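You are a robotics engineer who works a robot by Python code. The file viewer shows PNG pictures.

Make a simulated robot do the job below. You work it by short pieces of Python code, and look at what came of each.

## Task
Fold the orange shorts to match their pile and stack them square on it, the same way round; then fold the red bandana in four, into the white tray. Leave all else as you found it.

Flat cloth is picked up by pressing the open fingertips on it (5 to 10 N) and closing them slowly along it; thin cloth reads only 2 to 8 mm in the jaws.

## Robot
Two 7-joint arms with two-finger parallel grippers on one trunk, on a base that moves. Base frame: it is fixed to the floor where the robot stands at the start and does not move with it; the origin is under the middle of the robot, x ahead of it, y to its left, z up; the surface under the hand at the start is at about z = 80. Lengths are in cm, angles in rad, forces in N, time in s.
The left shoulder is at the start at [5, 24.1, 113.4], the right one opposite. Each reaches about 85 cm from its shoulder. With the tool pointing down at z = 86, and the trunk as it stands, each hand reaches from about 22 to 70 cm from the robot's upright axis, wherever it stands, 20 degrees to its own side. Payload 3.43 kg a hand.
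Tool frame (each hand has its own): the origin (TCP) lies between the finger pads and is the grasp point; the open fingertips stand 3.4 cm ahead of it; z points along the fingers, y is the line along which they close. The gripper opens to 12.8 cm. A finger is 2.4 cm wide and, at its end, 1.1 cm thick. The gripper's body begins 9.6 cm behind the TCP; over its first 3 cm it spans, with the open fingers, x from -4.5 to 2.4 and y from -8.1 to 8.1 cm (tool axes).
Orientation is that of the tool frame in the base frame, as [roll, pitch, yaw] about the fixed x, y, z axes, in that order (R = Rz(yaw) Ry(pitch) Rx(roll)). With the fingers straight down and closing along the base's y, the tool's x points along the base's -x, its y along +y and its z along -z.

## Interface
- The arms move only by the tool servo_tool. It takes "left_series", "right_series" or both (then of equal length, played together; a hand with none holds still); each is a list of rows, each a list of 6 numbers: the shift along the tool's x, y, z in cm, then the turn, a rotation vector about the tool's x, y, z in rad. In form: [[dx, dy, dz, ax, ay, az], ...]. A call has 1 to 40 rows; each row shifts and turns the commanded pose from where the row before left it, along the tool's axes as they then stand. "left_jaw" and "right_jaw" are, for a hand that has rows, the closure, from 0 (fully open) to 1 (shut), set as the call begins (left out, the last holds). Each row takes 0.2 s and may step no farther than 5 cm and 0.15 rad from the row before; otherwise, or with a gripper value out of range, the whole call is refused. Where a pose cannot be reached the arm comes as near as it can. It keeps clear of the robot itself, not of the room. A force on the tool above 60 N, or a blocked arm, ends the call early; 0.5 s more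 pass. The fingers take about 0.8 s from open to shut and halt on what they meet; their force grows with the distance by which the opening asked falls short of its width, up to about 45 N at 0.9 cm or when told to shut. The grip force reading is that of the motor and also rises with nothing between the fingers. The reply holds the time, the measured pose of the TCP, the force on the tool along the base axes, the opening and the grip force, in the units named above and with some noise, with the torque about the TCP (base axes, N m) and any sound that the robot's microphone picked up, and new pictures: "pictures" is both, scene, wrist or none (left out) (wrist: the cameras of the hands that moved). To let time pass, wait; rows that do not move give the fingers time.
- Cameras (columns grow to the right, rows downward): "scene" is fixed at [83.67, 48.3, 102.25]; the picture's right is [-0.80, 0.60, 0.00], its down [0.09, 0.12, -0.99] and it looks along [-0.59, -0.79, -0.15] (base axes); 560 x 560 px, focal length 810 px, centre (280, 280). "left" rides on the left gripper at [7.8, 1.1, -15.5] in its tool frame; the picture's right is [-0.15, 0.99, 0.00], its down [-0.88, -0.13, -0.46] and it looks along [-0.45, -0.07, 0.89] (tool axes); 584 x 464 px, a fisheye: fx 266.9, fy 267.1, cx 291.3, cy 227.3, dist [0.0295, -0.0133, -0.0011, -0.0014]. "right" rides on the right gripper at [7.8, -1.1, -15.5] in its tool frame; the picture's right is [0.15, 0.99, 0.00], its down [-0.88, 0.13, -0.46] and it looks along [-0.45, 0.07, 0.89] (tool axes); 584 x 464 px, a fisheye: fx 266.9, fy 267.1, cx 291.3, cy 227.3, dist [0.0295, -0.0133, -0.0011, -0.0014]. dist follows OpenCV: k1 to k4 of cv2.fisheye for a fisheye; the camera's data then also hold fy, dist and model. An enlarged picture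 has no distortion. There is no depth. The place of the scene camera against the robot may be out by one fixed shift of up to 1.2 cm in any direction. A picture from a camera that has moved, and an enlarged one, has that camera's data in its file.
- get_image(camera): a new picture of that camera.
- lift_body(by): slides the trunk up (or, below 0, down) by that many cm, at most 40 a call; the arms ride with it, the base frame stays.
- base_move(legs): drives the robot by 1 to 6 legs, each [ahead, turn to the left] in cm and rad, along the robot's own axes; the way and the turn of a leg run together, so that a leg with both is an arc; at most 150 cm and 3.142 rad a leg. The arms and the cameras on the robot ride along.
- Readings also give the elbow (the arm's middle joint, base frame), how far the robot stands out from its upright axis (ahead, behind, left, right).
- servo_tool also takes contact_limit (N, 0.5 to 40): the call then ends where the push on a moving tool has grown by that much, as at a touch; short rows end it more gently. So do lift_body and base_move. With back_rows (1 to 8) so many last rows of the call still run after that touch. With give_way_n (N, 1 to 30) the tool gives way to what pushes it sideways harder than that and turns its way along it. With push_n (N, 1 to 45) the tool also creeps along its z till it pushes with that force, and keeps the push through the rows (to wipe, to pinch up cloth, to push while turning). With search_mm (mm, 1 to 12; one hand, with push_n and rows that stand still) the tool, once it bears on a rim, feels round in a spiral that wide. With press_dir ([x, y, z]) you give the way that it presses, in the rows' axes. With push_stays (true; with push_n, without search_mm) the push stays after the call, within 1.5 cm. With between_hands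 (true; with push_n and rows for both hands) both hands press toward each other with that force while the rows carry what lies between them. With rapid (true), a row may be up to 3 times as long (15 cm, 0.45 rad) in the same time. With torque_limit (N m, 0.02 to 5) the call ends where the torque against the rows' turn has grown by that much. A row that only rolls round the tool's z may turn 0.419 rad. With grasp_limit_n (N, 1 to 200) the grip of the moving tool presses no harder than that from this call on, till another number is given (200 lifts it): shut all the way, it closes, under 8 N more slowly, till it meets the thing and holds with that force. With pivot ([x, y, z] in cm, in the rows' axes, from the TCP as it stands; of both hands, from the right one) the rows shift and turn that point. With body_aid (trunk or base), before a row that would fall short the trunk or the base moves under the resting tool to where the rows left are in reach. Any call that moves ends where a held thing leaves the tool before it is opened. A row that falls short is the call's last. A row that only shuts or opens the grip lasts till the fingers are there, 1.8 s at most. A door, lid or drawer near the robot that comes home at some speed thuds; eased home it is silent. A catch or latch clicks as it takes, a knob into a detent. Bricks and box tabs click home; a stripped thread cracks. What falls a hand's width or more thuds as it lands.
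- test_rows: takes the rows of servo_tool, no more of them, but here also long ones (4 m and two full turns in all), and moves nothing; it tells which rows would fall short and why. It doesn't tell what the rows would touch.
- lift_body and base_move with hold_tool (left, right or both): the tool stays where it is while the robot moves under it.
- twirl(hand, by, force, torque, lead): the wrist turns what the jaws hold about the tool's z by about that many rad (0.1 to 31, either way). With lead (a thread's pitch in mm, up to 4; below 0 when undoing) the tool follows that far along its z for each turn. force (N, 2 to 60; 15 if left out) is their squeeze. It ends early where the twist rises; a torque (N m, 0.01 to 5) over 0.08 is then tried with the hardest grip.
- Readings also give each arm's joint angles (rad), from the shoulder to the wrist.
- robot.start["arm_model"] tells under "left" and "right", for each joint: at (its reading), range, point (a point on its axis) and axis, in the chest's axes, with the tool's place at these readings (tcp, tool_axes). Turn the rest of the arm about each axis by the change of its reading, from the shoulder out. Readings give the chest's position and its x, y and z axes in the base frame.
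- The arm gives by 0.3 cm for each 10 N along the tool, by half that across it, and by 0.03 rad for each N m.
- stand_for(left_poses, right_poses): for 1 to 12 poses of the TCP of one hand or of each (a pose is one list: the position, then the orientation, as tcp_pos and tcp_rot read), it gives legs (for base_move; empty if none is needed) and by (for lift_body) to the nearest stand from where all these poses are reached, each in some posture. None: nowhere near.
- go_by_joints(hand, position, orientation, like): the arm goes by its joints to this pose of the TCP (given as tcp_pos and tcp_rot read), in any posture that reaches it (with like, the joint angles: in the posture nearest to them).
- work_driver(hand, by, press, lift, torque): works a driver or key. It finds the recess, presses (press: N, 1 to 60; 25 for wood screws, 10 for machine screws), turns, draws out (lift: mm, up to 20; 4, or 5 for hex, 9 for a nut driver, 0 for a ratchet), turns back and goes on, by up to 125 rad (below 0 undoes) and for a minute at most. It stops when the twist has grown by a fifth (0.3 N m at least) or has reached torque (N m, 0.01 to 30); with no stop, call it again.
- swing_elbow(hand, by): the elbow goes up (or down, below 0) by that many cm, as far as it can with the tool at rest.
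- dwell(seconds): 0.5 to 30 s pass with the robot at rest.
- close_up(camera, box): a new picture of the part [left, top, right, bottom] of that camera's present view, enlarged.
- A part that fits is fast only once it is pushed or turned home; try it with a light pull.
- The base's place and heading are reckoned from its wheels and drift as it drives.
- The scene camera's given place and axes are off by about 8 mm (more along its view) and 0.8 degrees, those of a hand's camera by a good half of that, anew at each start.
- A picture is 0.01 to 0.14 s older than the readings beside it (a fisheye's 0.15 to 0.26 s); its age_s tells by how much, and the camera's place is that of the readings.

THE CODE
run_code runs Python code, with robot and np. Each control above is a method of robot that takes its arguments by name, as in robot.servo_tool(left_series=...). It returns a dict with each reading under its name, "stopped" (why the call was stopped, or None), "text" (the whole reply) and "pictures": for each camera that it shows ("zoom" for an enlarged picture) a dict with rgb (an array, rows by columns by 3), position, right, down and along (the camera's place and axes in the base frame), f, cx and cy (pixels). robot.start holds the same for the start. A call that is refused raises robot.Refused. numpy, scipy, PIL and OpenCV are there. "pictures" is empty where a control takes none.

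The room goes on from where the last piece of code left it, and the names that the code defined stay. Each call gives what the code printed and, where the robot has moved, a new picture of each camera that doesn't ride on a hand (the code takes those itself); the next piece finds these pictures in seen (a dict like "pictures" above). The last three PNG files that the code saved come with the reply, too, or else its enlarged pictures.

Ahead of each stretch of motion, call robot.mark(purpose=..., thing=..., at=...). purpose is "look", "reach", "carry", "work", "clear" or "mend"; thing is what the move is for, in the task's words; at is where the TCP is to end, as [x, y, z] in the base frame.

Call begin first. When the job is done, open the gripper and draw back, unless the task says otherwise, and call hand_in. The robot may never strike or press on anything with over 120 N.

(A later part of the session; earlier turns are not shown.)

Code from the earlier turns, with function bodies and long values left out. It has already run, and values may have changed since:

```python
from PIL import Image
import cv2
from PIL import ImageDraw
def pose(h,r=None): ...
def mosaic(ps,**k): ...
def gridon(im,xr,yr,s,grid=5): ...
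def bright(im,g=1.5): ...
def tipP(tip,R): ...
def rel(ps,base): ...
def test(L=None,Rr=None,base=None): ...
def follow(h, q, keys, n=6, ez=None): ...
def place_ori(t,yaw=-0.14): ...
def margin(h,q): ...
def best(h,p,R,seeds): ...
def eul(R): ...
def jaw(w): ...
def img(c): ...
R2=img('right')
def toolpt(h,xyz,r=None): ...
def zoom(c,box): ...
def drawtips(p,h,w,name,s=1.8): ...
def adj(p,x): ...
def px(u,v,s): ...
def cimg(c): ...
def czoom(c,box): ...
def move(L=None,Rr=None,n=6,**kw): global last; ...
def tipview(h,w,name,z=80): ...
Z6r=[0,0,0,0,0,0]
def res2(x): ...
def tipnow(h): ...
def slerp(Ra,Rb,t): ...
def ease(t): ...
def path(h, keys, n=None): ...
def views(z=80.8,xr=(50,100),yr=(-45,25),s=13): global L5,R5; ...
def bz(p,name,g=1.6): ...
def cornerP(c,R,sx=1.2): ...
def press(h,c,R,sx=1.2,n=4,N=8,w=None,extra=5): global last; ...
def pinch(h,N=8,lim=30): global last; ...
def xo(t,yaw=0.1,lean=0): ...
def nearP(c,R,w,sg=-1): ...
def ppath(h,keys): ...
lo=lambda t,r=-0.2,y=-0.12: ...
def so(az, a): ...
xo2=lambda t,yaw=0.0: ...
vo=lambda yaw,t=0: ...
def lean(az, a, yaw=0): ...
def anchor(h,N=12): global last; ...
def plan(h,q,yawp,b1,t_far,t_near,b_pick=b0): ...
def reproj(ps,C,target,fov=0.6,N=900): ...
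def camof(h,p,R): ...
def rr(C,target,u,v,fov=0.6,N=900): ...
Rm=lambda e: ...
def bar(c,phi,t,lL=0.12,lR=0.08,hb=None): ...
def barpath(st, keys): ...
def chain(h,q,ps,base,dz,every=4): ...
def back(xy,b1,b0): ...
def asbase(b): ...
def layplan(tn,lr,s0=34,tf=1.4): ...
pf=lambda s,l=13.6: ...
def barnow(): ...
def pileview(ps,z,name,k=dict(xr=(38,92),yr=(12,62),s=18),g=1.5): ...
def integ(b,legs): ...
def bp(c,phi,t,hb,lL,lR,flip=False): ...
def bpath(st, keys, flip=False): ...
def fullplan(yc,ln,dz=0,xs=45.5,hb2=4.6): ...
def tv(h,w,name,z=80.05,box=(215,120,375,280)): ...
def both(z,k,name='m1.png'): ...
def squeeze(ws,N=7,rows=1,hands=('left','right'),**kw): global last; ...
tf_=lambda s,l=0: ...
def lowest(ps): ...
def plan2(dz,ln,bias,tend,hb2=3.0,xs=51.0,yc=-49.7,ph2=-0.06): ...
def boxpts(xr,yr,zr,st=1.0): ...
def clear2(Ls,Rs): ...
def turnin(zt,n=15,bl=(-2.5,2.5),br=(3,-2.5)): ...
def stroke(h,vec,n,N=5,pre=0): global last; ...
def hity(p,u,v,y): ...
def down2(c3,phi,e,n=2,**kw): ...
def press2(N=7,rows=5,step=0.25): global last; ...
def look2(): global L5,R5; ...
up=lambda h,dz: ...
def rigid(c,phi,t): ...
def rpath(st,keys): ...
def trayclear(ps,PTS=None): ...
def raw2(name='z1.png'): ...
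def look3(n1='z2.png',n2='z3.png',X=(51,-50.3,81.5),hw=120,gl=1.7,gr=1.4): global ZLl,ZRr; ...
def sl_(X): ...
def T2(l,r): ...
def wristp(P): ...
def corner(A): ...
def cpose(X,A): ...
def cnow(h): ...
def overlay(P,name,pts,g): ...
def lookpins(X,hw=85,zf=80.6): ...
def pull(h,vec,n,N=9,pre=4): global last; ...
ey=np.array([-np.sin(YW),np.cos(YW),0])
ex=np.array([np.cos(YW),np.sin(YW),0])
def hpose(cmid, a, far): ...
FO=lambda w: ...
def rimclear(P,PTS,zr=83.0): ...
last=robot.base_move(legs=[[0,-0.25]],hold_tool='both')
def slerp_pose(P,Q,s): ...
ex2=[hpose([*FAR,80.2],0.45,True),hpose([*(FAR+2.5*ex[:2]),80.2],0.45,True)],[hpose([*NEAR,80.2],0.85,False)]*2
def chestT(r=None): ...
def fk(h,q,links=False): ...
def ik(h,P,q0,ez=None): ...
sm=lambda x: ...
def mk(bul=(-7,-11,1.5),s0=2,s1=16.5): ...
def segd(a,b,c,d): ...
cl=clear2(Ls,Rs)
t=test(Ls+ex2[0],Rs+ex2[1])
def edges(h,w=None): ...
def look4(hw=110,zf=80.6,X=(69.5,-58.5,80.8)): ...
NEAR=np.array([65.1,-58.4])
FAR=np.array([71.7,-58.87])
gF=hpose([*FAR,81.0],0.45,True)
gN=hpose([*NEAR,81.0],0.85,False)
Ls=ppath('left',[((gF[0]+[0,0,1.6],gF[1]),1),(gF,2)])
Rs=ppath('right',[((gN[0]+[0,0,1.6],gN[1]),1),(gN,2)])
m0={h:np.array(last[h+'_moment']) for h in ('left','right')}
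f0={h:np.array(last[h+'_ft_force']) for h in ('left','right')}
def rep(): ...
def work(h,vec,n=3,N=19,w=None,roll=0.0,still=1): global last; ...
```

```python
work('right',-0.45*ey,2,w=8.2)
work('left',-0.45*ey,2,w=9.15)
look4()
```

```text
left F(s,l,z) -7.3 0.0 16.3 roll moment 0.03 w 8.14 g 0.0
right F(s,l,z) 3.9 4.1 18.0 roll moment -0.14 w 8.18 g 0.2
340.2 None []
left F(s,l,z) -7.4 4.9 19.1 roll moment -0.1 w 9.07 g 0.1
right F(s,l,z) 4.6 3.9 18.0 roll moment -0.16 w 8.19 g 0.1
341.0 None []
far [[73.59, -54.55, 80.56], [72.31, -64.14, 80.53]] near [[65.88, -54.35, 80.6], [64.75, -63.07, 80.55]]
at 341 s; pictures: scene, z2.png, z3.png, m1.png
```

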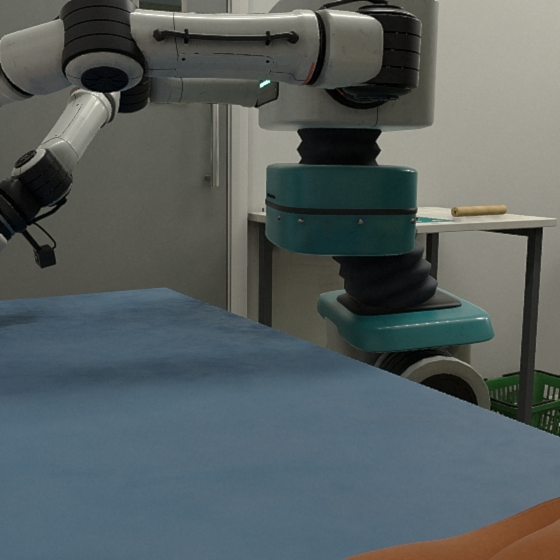

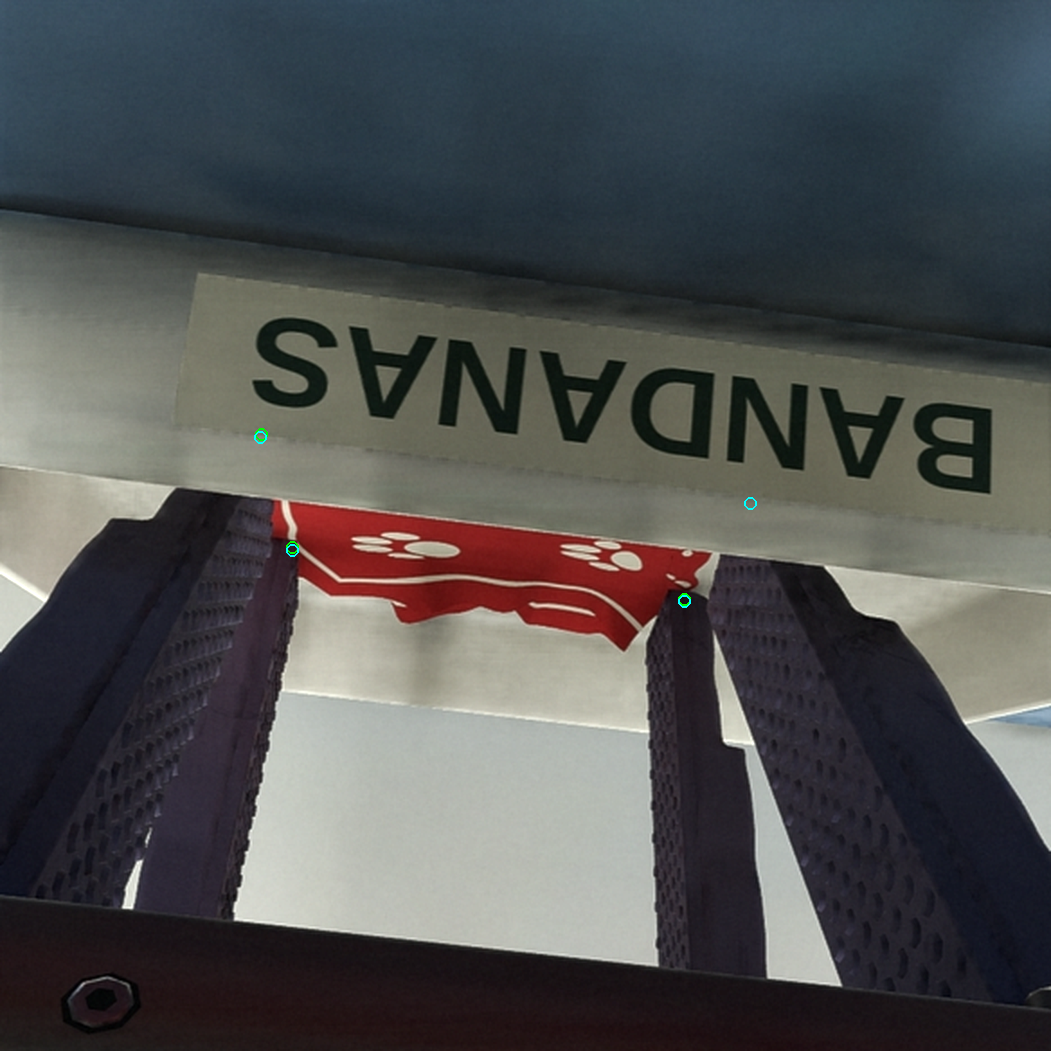

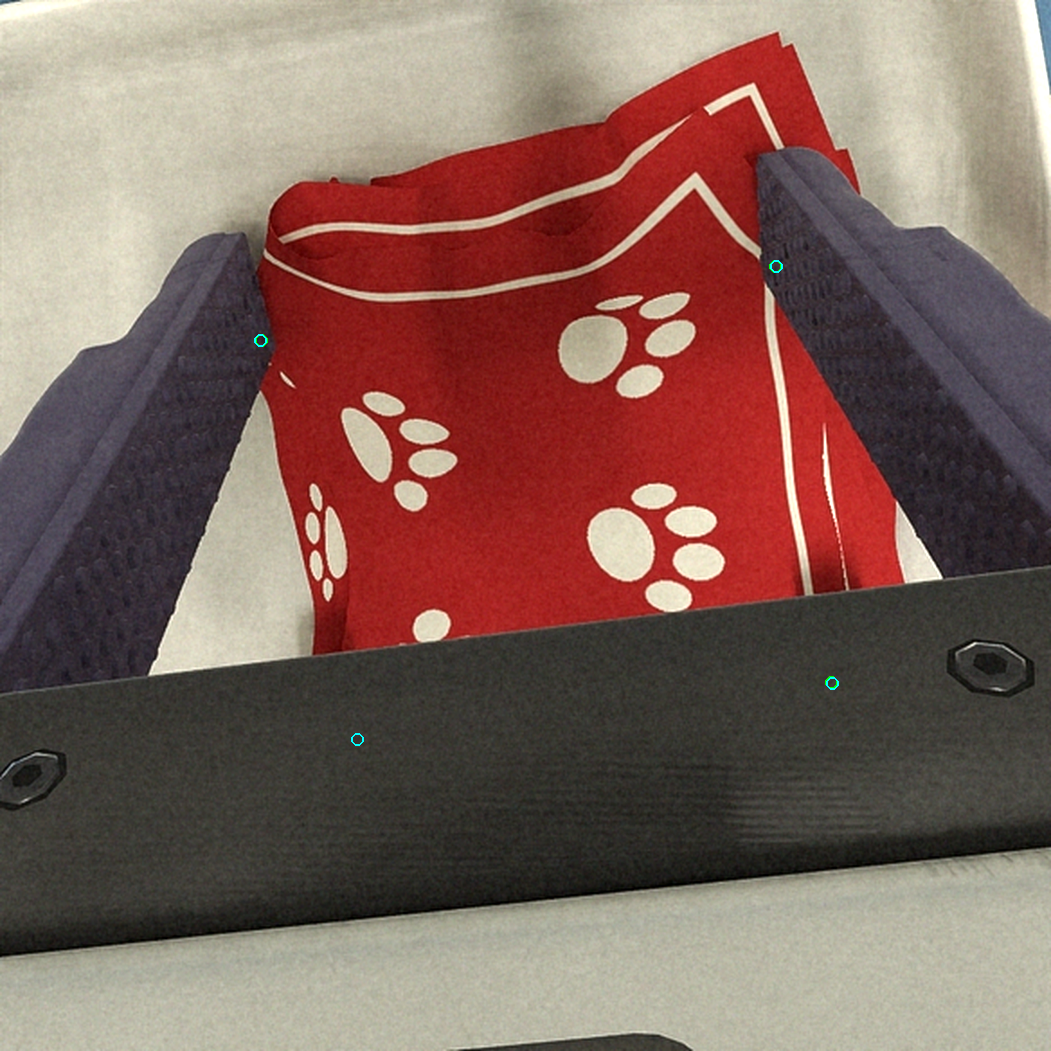

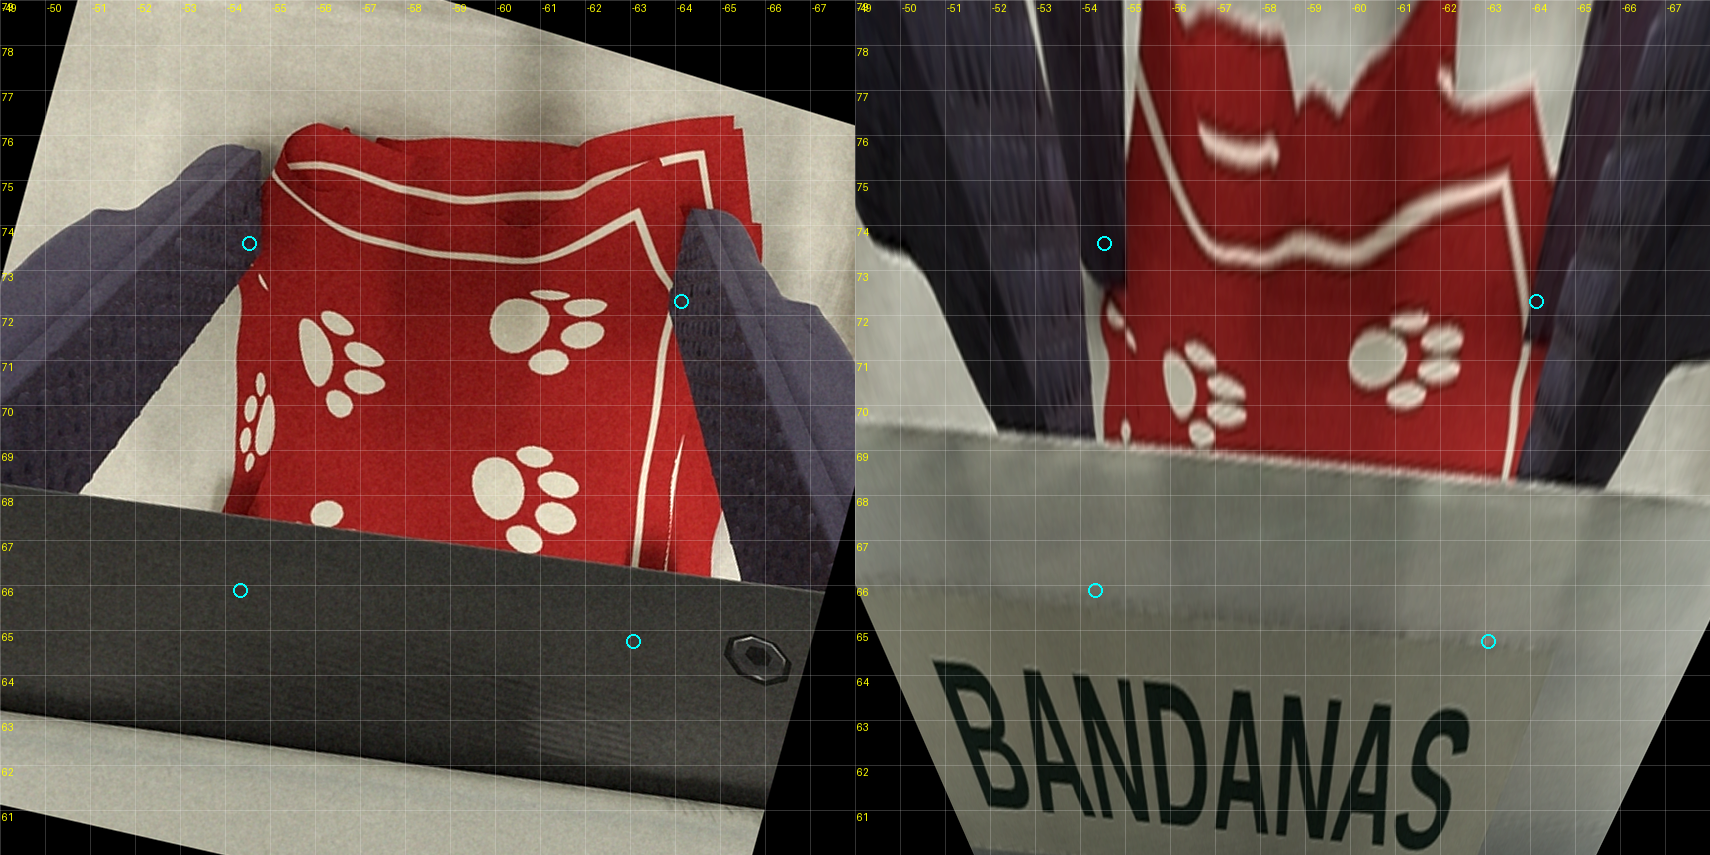

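```python
def blobs(P,zf=80.6):
    k=dict(xr=(60,79),yr=(-68,-49),s=45); a=np.array(mosaic([P],z=zf,**k)).astype(float)
    red=((a[...,0]>1.8*a[...,1])&(a[...,0]>35)).astype(np.uint8)
    n_,lab,st,cen=cv2.connectedComponentsWithStats(1-red,connectivity=4)
    out=[(round(79-c_[1]/45,2),round(-49-c_[0]/45,2),round(s_[4]/45**2,2)) for s_,c_ in zip(st,cen) if 0.3<s_[4]/45**2<2.2 and max(s_[2],s_[3])<90]
    return sorted(out,key=lambda v:-v[2])[:7]
print(blobs(ZLl))
work('left',0.75*ex,3)
look4(); print(blobs(ZLl))
```

```text
[(np.float64(68.17), np.float64(-60.06), np.float64(1.29)), (np.float64(71.79), np.float64(-60.51), np.float64(1.28)), (np.float64(71.18), np.float64(-56.0), np.float64(0.83)), (np.float64(67.49), np.float64(-61.33), np.float64(0.52)), (np.float64(71.57), np.float64(-61.94), np.float64(0.47)), (np.float64(69.52), np.float64(-54.89), np.float64(0.43)), (np.float64(68.24), np.float64(-61.4), np.float64(0.42))]
left F(s,l,z) -10.6 3.5 17.7 roll moment 0.04 w 9.07 g 0.1
right F(s,l,z) 5.9 3.8 18.0 roll moment -0.19 w 8.19 g 0.0
342.1 None []
far [[74.02, -54.87, 80.55], [72.68, -64.45, 80.54]] near [[65.92, -54.43, 80.6], [64.79, -63.15, 80.55]]
[(np.float64(68.35), np.float64(-60.24), np.float64(1.34)), (np.float64(72.07), np.float64(-60.76), np.float64(1.27)), (np.float64(71.5), np.float64(-56.17), np.float64(0.88)), (np.float64(67.63), np.float64(-61.49), np.float64(0.52)), (np.float64(71.88), np.float64(-62.2), np.float64(0.47)), (np.float64(68.41), np.float64(-61.61), np.float64(0.46)), (np.float64(71.26), np.float64(-61.44), np.float64(0.41))]
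at 342 s; pictures: scene, z2.png, z3.png, m1.png
```

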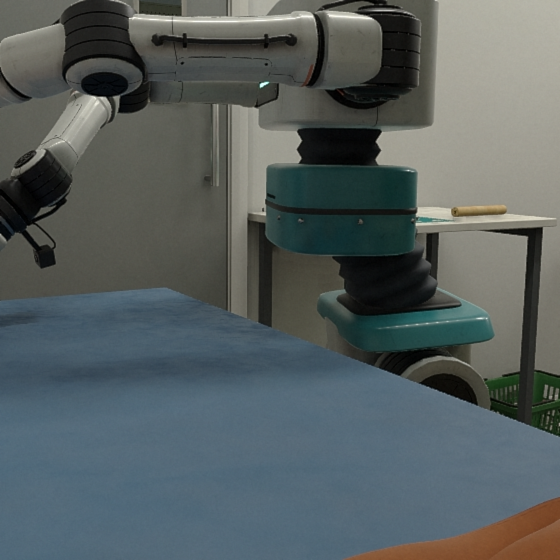

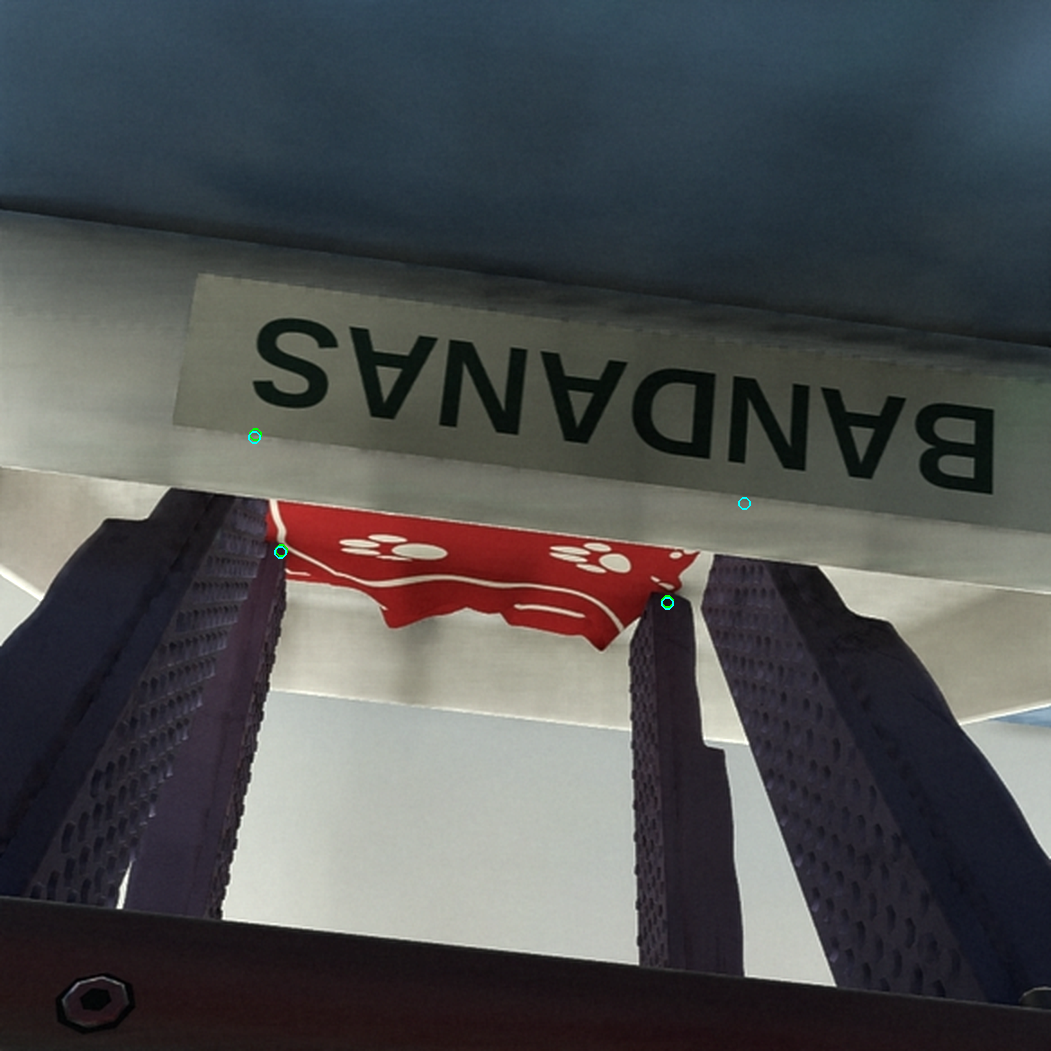

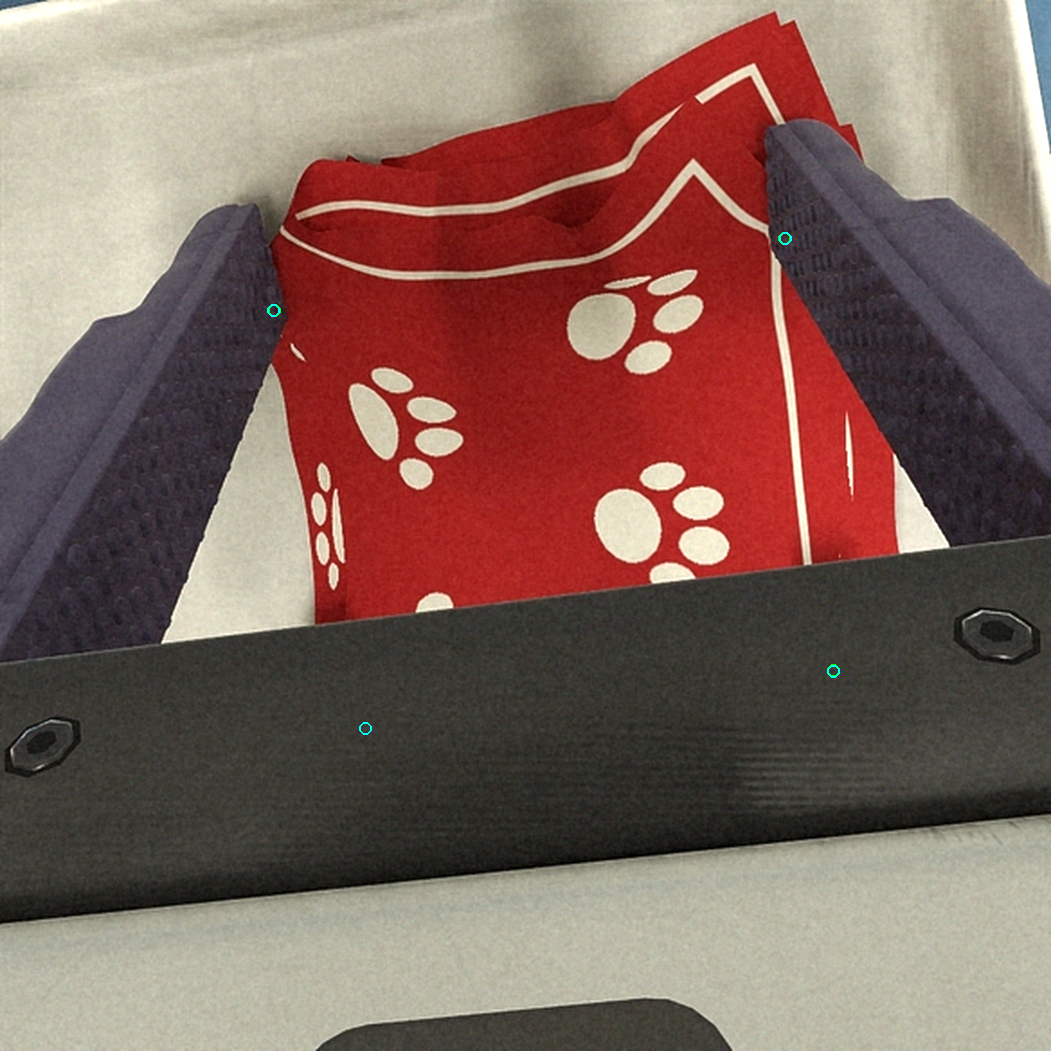

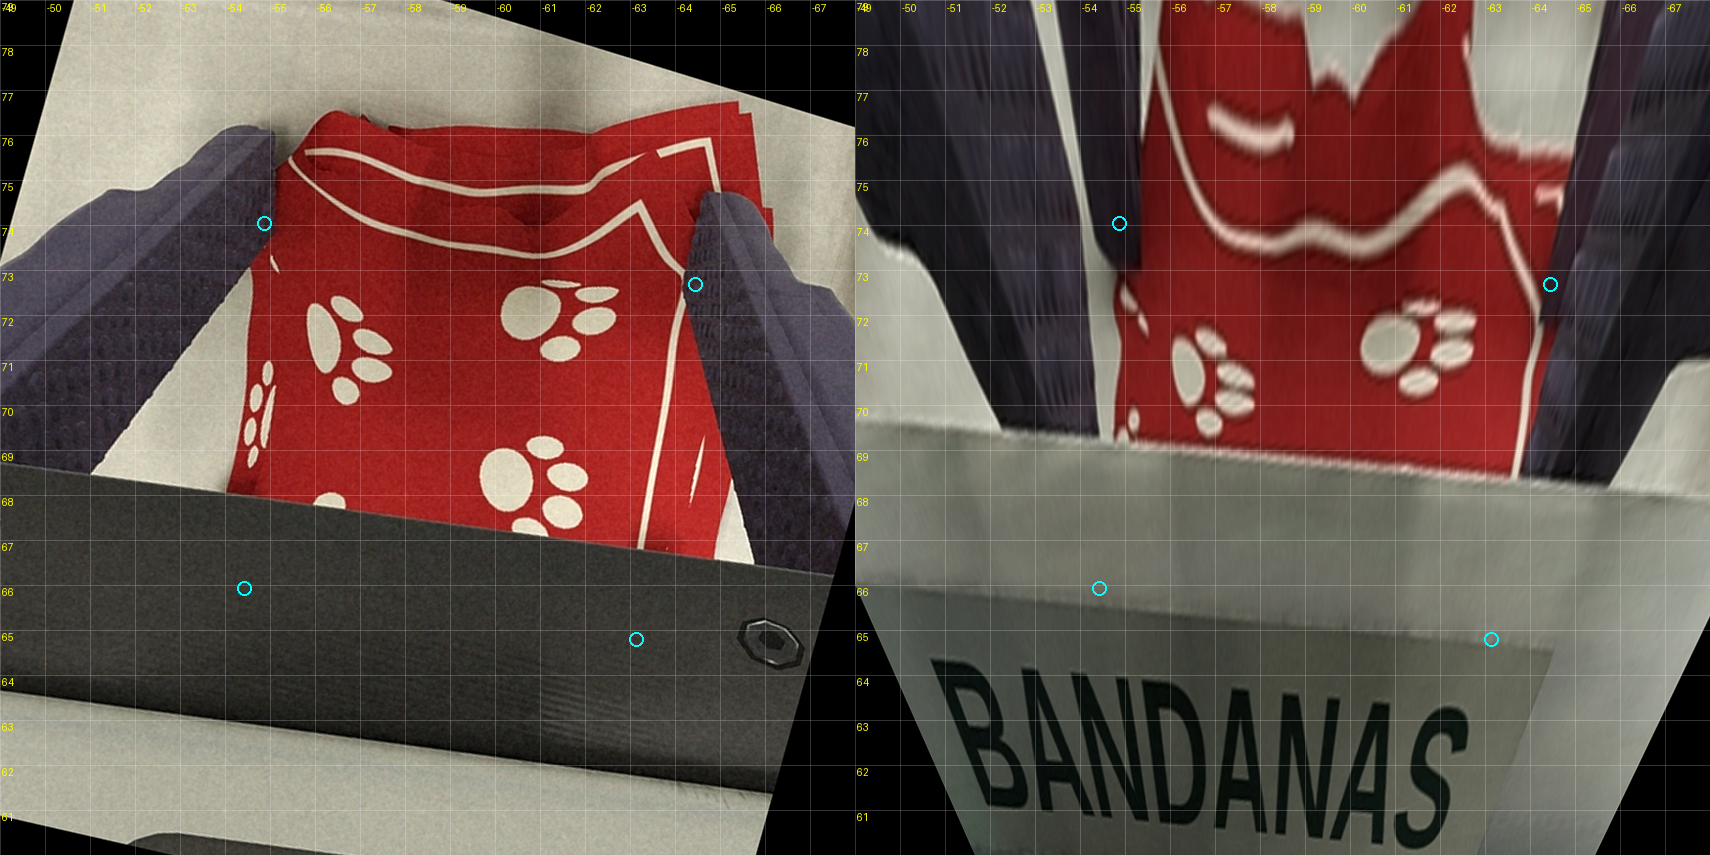

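```python
last=robot.dwell(seconds=4); rep()
look4(); print(blobs(ZLl))
```

```text
left F(s,l,z) -8.5 2.1 17.5 roll moment 0.03 w 9.07 g 0.0
right F(s,l,z) 7.1 3.2 17.9 roll moment -0.18 w 8.21 g 0.0
346.1 None []
far [[74.1, -54.94, 80.55], [72.78, -64.52, 80.54]] near [[66.01, -54.52, 80.59], [64.86, -63.25, 80.55]]
[(np.float64(68.41), np.float64(-60.33), np.float64(1.34)), (np.float64(72.13), np.float64(-60.85), np.float64(1.27)), (np.float64(71.55), np.float64(-56.26), np.float64(0.88)), (np.float64(67.69), np.float64(-61.58), np.float64(0.53)), (np.float64(71.94), np.float64(-62.28), np.float64(0.48)), (np.float64(68.47), np.float64(-61.7), np.float64(0.46)), (np.float64(71.32), np.float64(-61.53), np.float64(0.41))]
at 346 s; pictures: scene, z2.png, z3.png, m1.png
```

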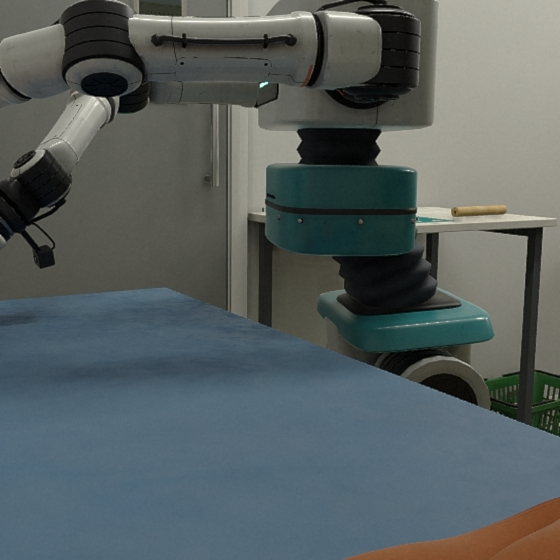

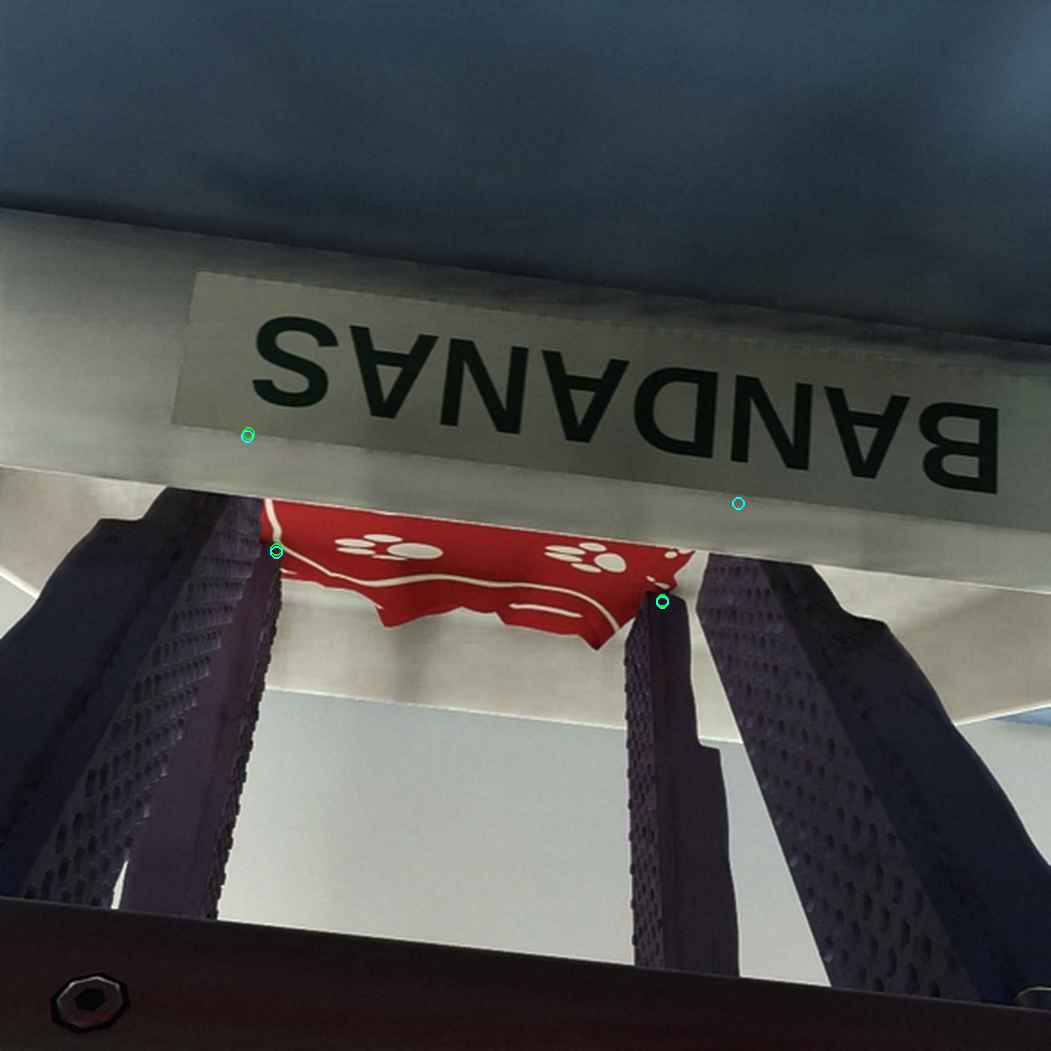

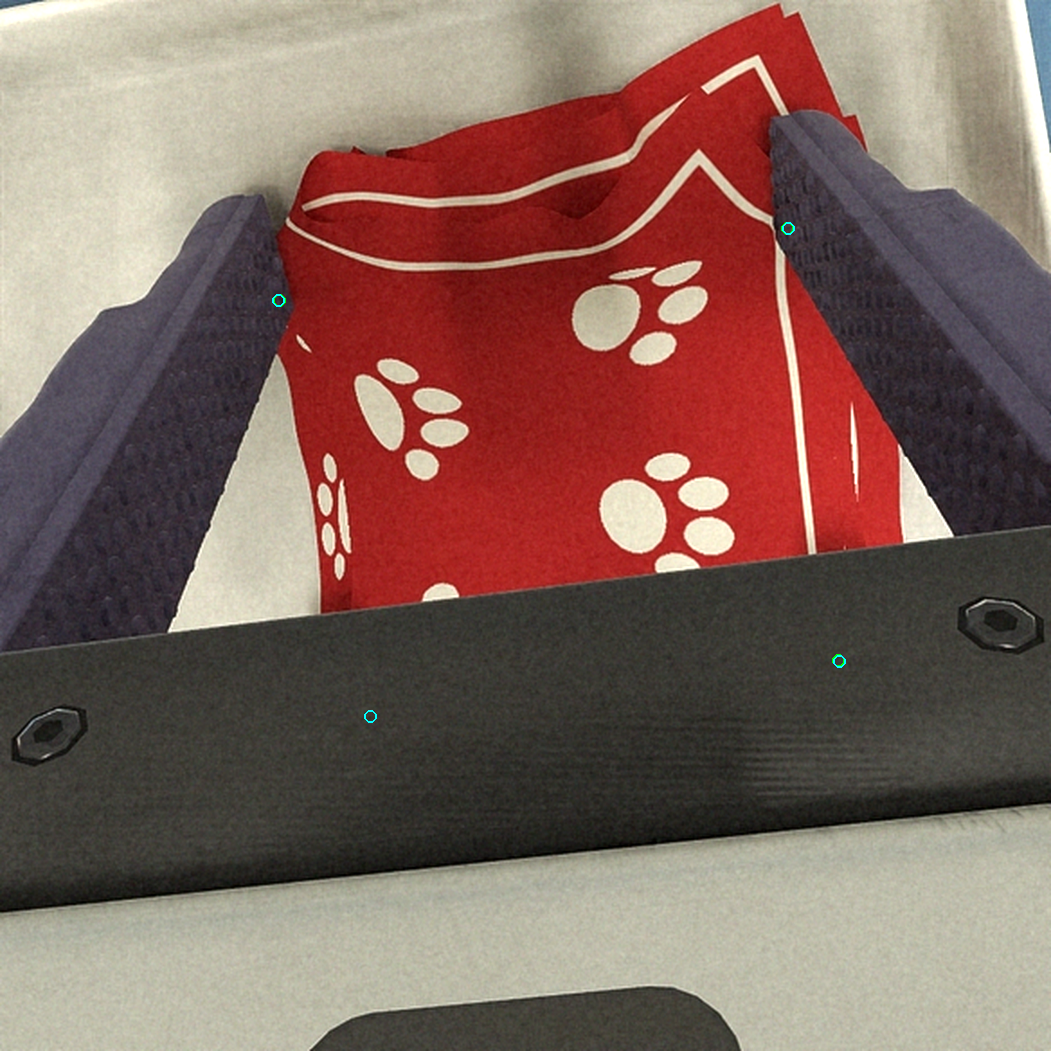

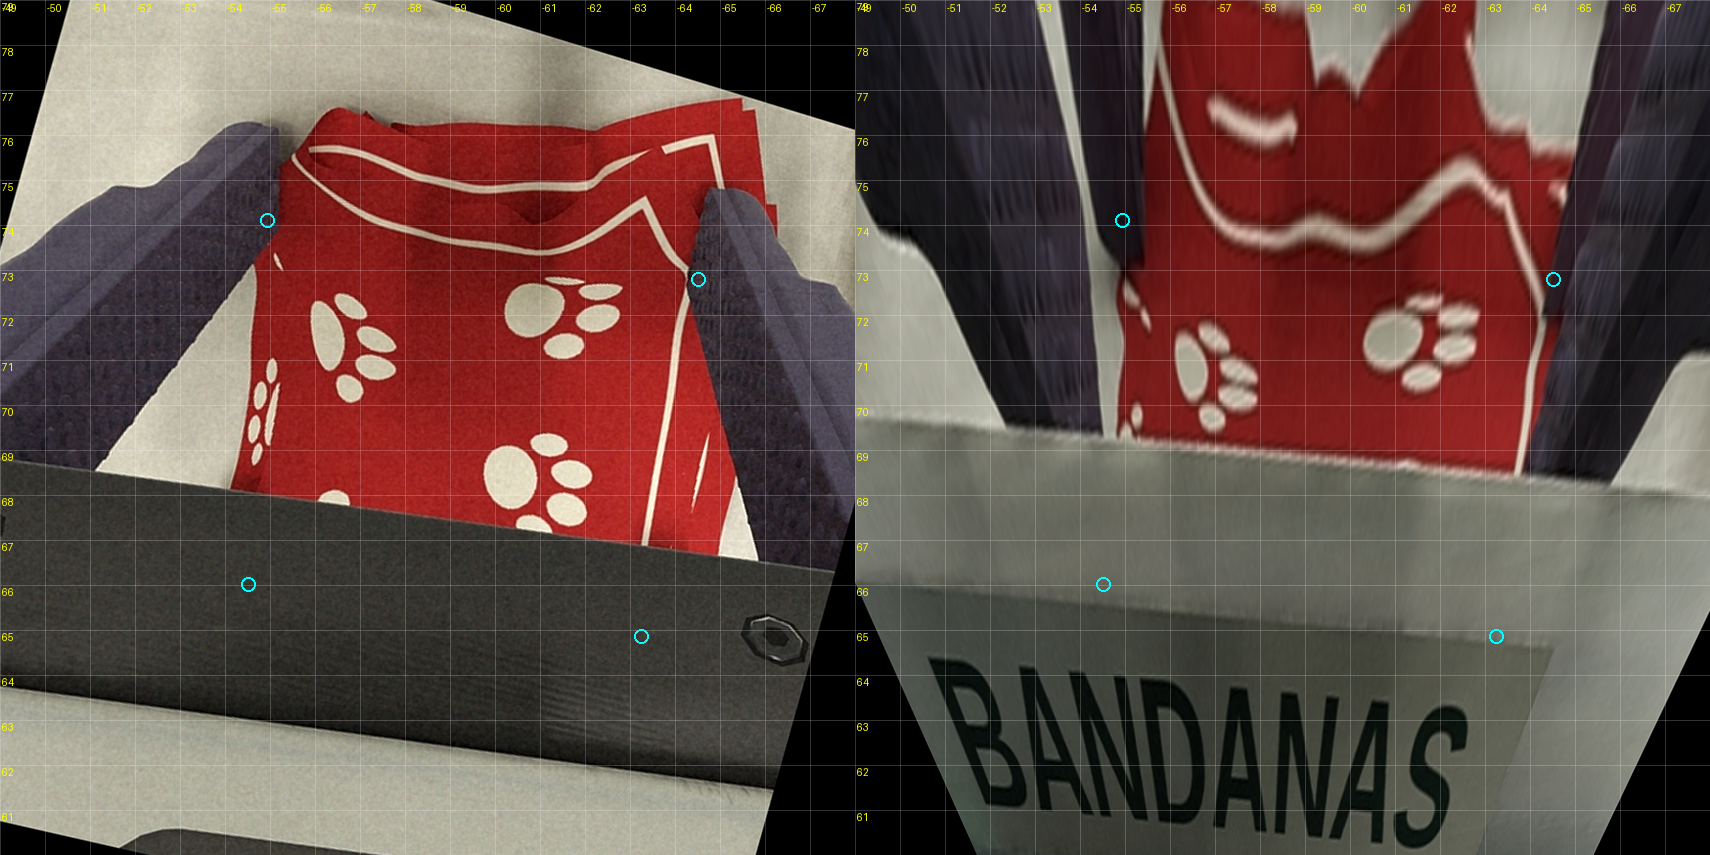

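```python
pl,Al=pose('left');pr,Ar=pose('right')
Ls=ppath('left',[((pl+[-0.15,0.1,0.7],Al),2),((pl+[-0.5,0.2,2.2],Al),1),((pl+[-4.5,0.8,11],Al),4)])
Rs=ppath('right',[((pr+[0.1,0.05,0.7],Ar),2),((pr+[-0.3,0.1,2.2],Ar),1),((pr+[-5,0.8,11],Ar),4)])
t=test(Ls,Rs);print(t[:200],clear2(Ls,Rs),[rimclear(P,FO(8.2)) for P in Rs])
if t.startswith('every'):
    robot.mark(purpose='clear',thing='red bandana',at=[63.5,-58,95])
    move(Ls,Rs)
    look4(hw=75)
```

```text
every row is in reach [3.5, 3.4, 3.5, 3.6, 3.8, 3.9, 4.1] [1.35, 1.66, 2.56, 3.53, 4.58, 6.34, 8.48]
t 348.5 stopped None
left [68.81, -58.77, 93.8] [-3.135, -0.45, -0.14] F [1.5, 0.5, 1.5] w 9.13 g 0.1 el [47.5, -30.1, 120.1]
right [58.72, -57.84, 93.47] [-3.142, 0.852, 3.009] F [0.1, -1.9, 3.3] w 8.23 g 0.1 el [23.5, -76.51, 121.5]
chest [2.57, -41.22, 113.49] base [2.62, -41.29, -0.482]
far [[69.94, -53.99, 90.28], [68.61, -63.63, 90.22]] near [[61.11, -53.7, 90.39], [59.94, -62.46, 90.39]]
at 349 s; pictures: scene, z2.png, z3.png, m1.png
```

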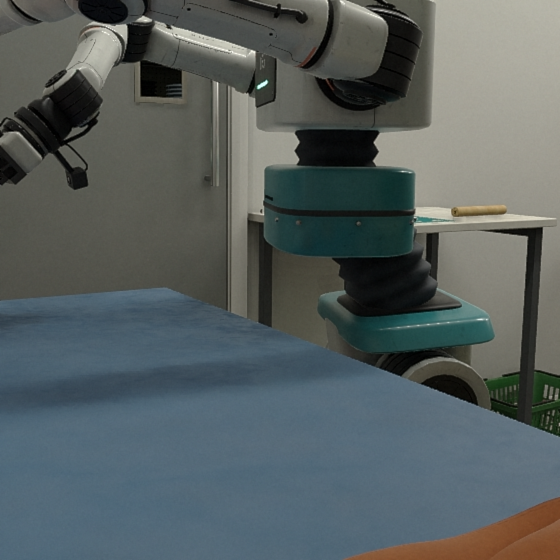

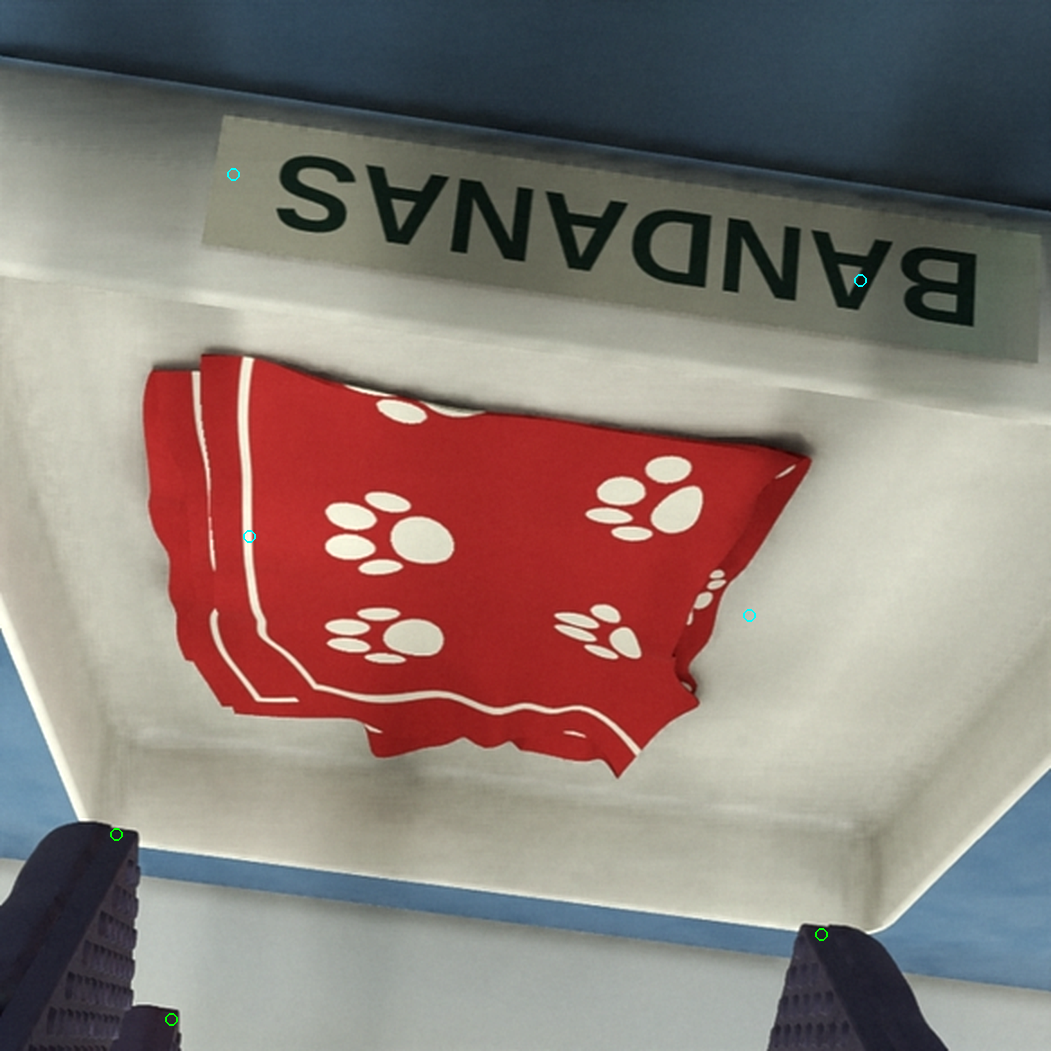

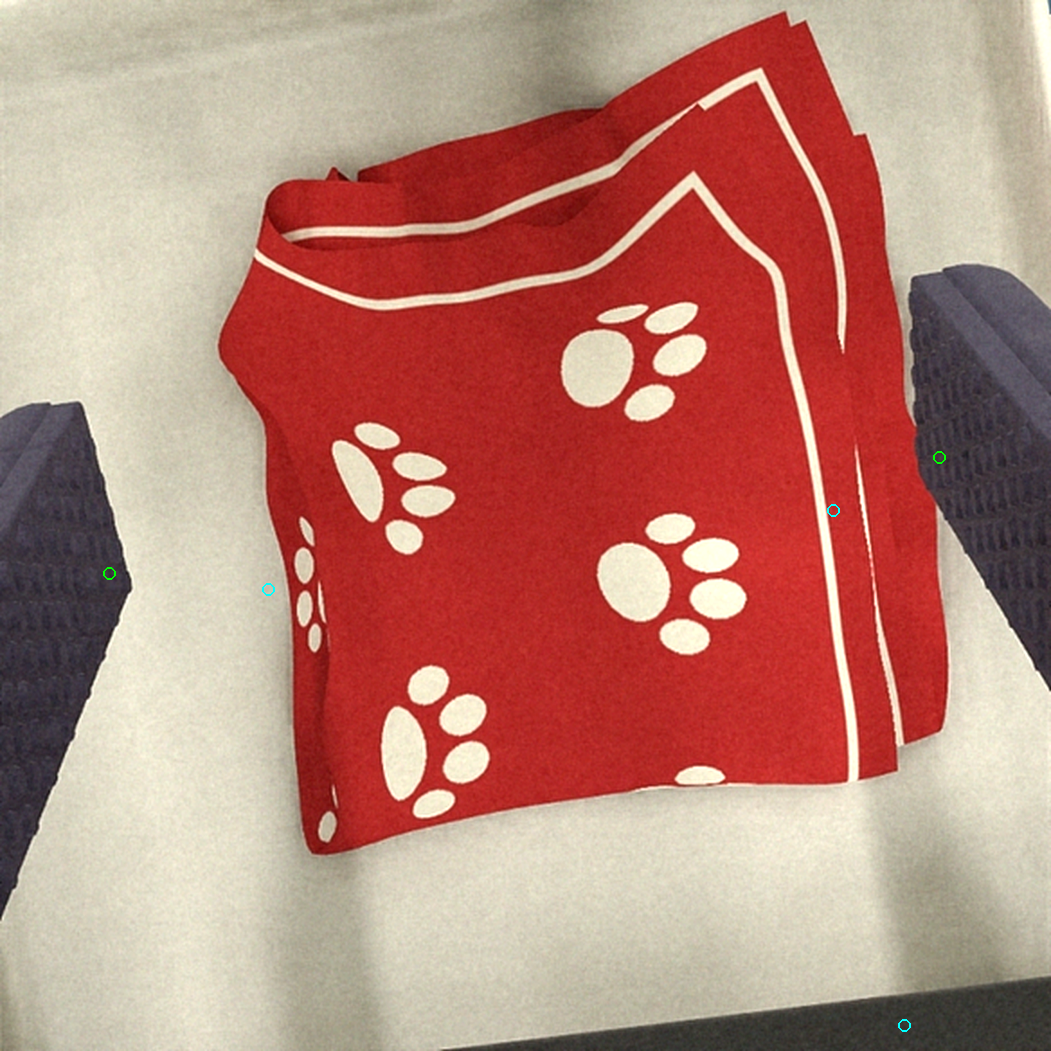

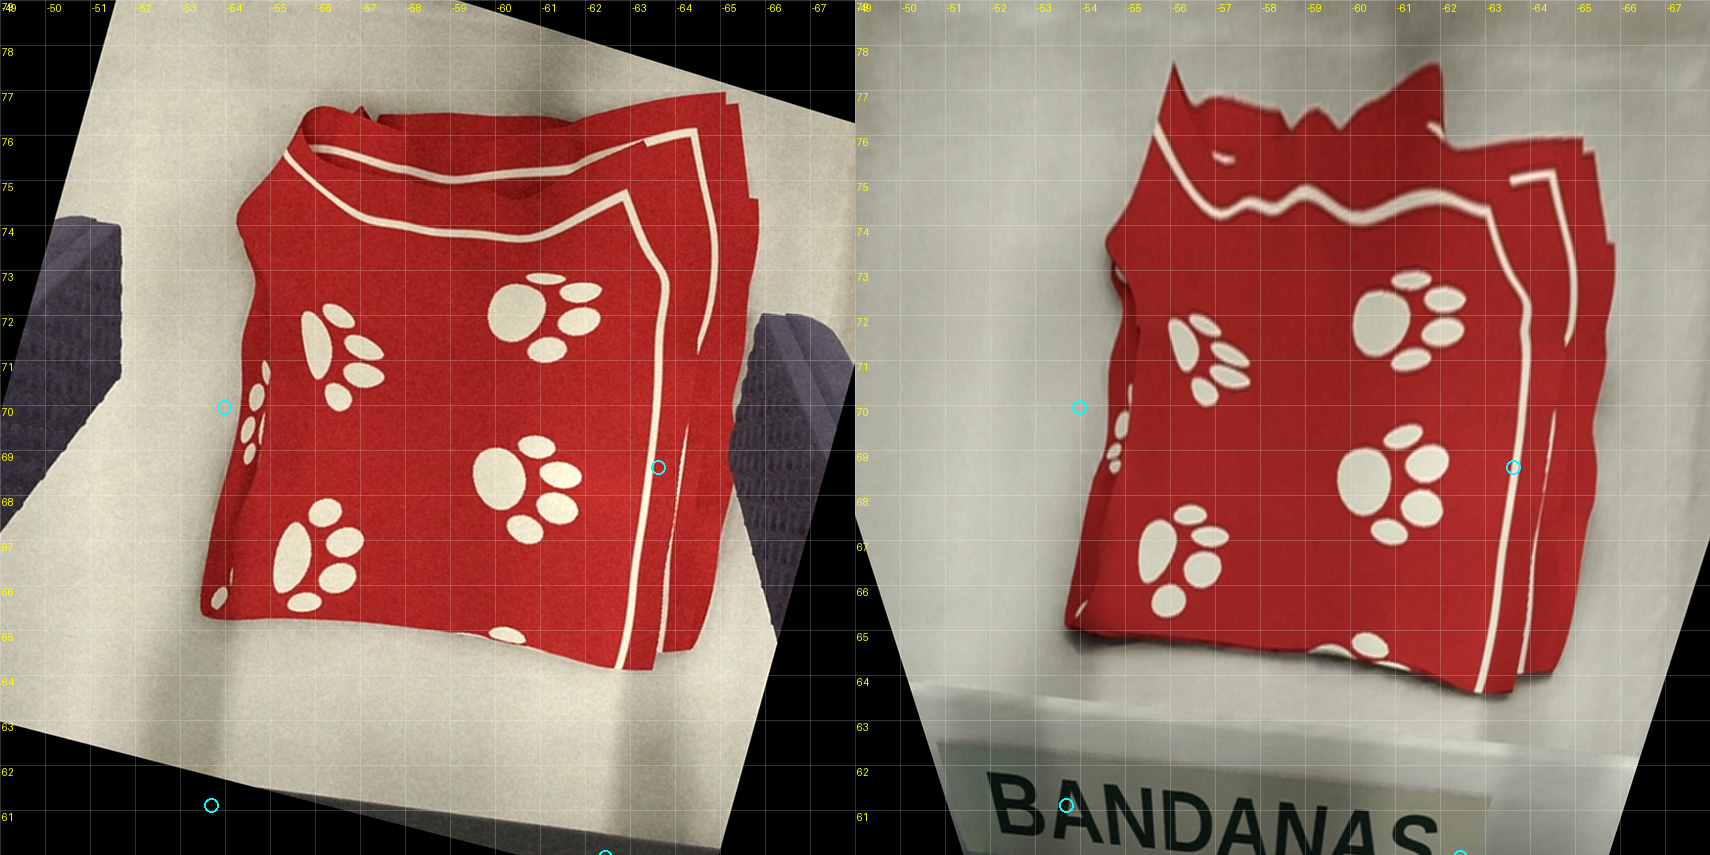

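```python
for zz in (80.8,):
    k=dict(xr=(60,79),yr=(-68,-49),s=20); a=np.array(mosaic([ZLl],z=zz,**k)).astype(float)
    m=((a[...,0]>1.8*a[...,1])&(a[...,0]>30)).astype(np.uint8); cs,_=cv2.findContours(m,cv2.RETR_EXTERNAL,cv2.CHAIN_APPROX_NONE)
    allp=np.vstack([c_ for c_ in cs if cv2.contourArea(c_)>30]); hull=cv2.convexHull(allp)
    mm=cv2.morphologyEx(m,cv2.MORPH_CLOSE,np.ones((7,7))); cs2,_=cv2.findContours(mm,cv2.RETR_EXTERNAL,cv2.CHAIN_APPROX_NONE)
    print('area',max(cv2.contourArea(c_) for c_ in cs2)/400,'hull',cv2.contourArea(hull)/400,'rect',np.array(cv2.minAreaRect(hull)[1])/20,cv2.minAreaRect(hull)[2])
pts={'layer2 corner':((786,12),(233,712)),'layer3 corner':((806,22),(221,706)),'layer4 corner':((866,134),(186,660)),'layer1 white corner':((693,177),(318,688)),'layer1 corner':((698,104),(297,700)),'near-left':((312,853),(812,458)),'near-right top':((897,770),(202,354)),'near-right inner':((938,730),(151,371)),'far-left':((280,181),(619,777)),'pad1':((597,368),(414,637)),'pad2':((633,582),(422,540))}
for n_,(l,r) in pts.items(): print(n_,end=': '); T2(l,r)
# flat size, from the first pictures
k=dict(xr=(22,58),yr=(-72,-36),s=20); a=np.array(mosaic([R2],z=80.1,**k)).astype(float); m=((a[...,0]>1.9*a[...,1])&(a[...,0]>1.9*a[...,2])&(a[...,1]<1.5*a[...,2])&(a[...,0]>50)).astype(np.uint8)
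cs,_=cv2.findContours(cv2.morphologyEx(m,cv2.MORPH_CLOSE,np.ones((15,15))),cv2.RETR_EXTERNAL,cv2.CHAIN_APPROX_NONE); print('flat',np.array(cv2.minAreaRect(max(cs,key=cv2.contourArea))[1])/20)
```

```text
area 126.48625 hull 135.2025 rect [11.47393417 12.86027985] 5.5054779052734375
layer2 corner: [ 77.1 -65.4  80. ] [ 7.88 -6.56 80.  ] [0.12, 0.12]
layer3 corner: [ 76.8 -65.6  80. ] [ 7.6  -6.79 80.  ] [0.1, 0.1]
layer4 corner: [ 74.7 -66.1  80. ] [ 5.56 -7.49 80.  ] [0.09, 0.09]
layer1 white corner: [ 74.7 -63.   80.4] [ 5.26 -4.41 80.4 ] [0.07, 0.07]
layer1 corner: [ 76.  -63.6  80.1] [ 6.61 -4.88 80.1 ] [0.19, 0.19]
near-left: [ 65.3 -53.5  80.4] [-5.03  4.13 80.4 ] [0.07, 0.07]
near-right top: [ 64.  -63.6  80.3] [-5.33 -6.05 80.3 ] [0.09, 0.09]
near-right inner: [ 64.5 -64.5  80.3] [-4.75 -6.9  80.3 ] [0.14, 0.14]
far-left: [ 76.5 -56.1  81.1] [ 6.37  2.64 81.1 ] [0.05, 0.05]
pad1: [ 72.  -60.6  80.5] [ 2.33 -2.28 80.5 ] [0.11, 0.11]
pad2: [ 68.3 -60.2  80.6] [-1.39 -2.25 80.6 ] [0.11, 0.11]
flat [27.55084839 27.10566101]
at 349 s; pictures: none, as the robot has not moved
```

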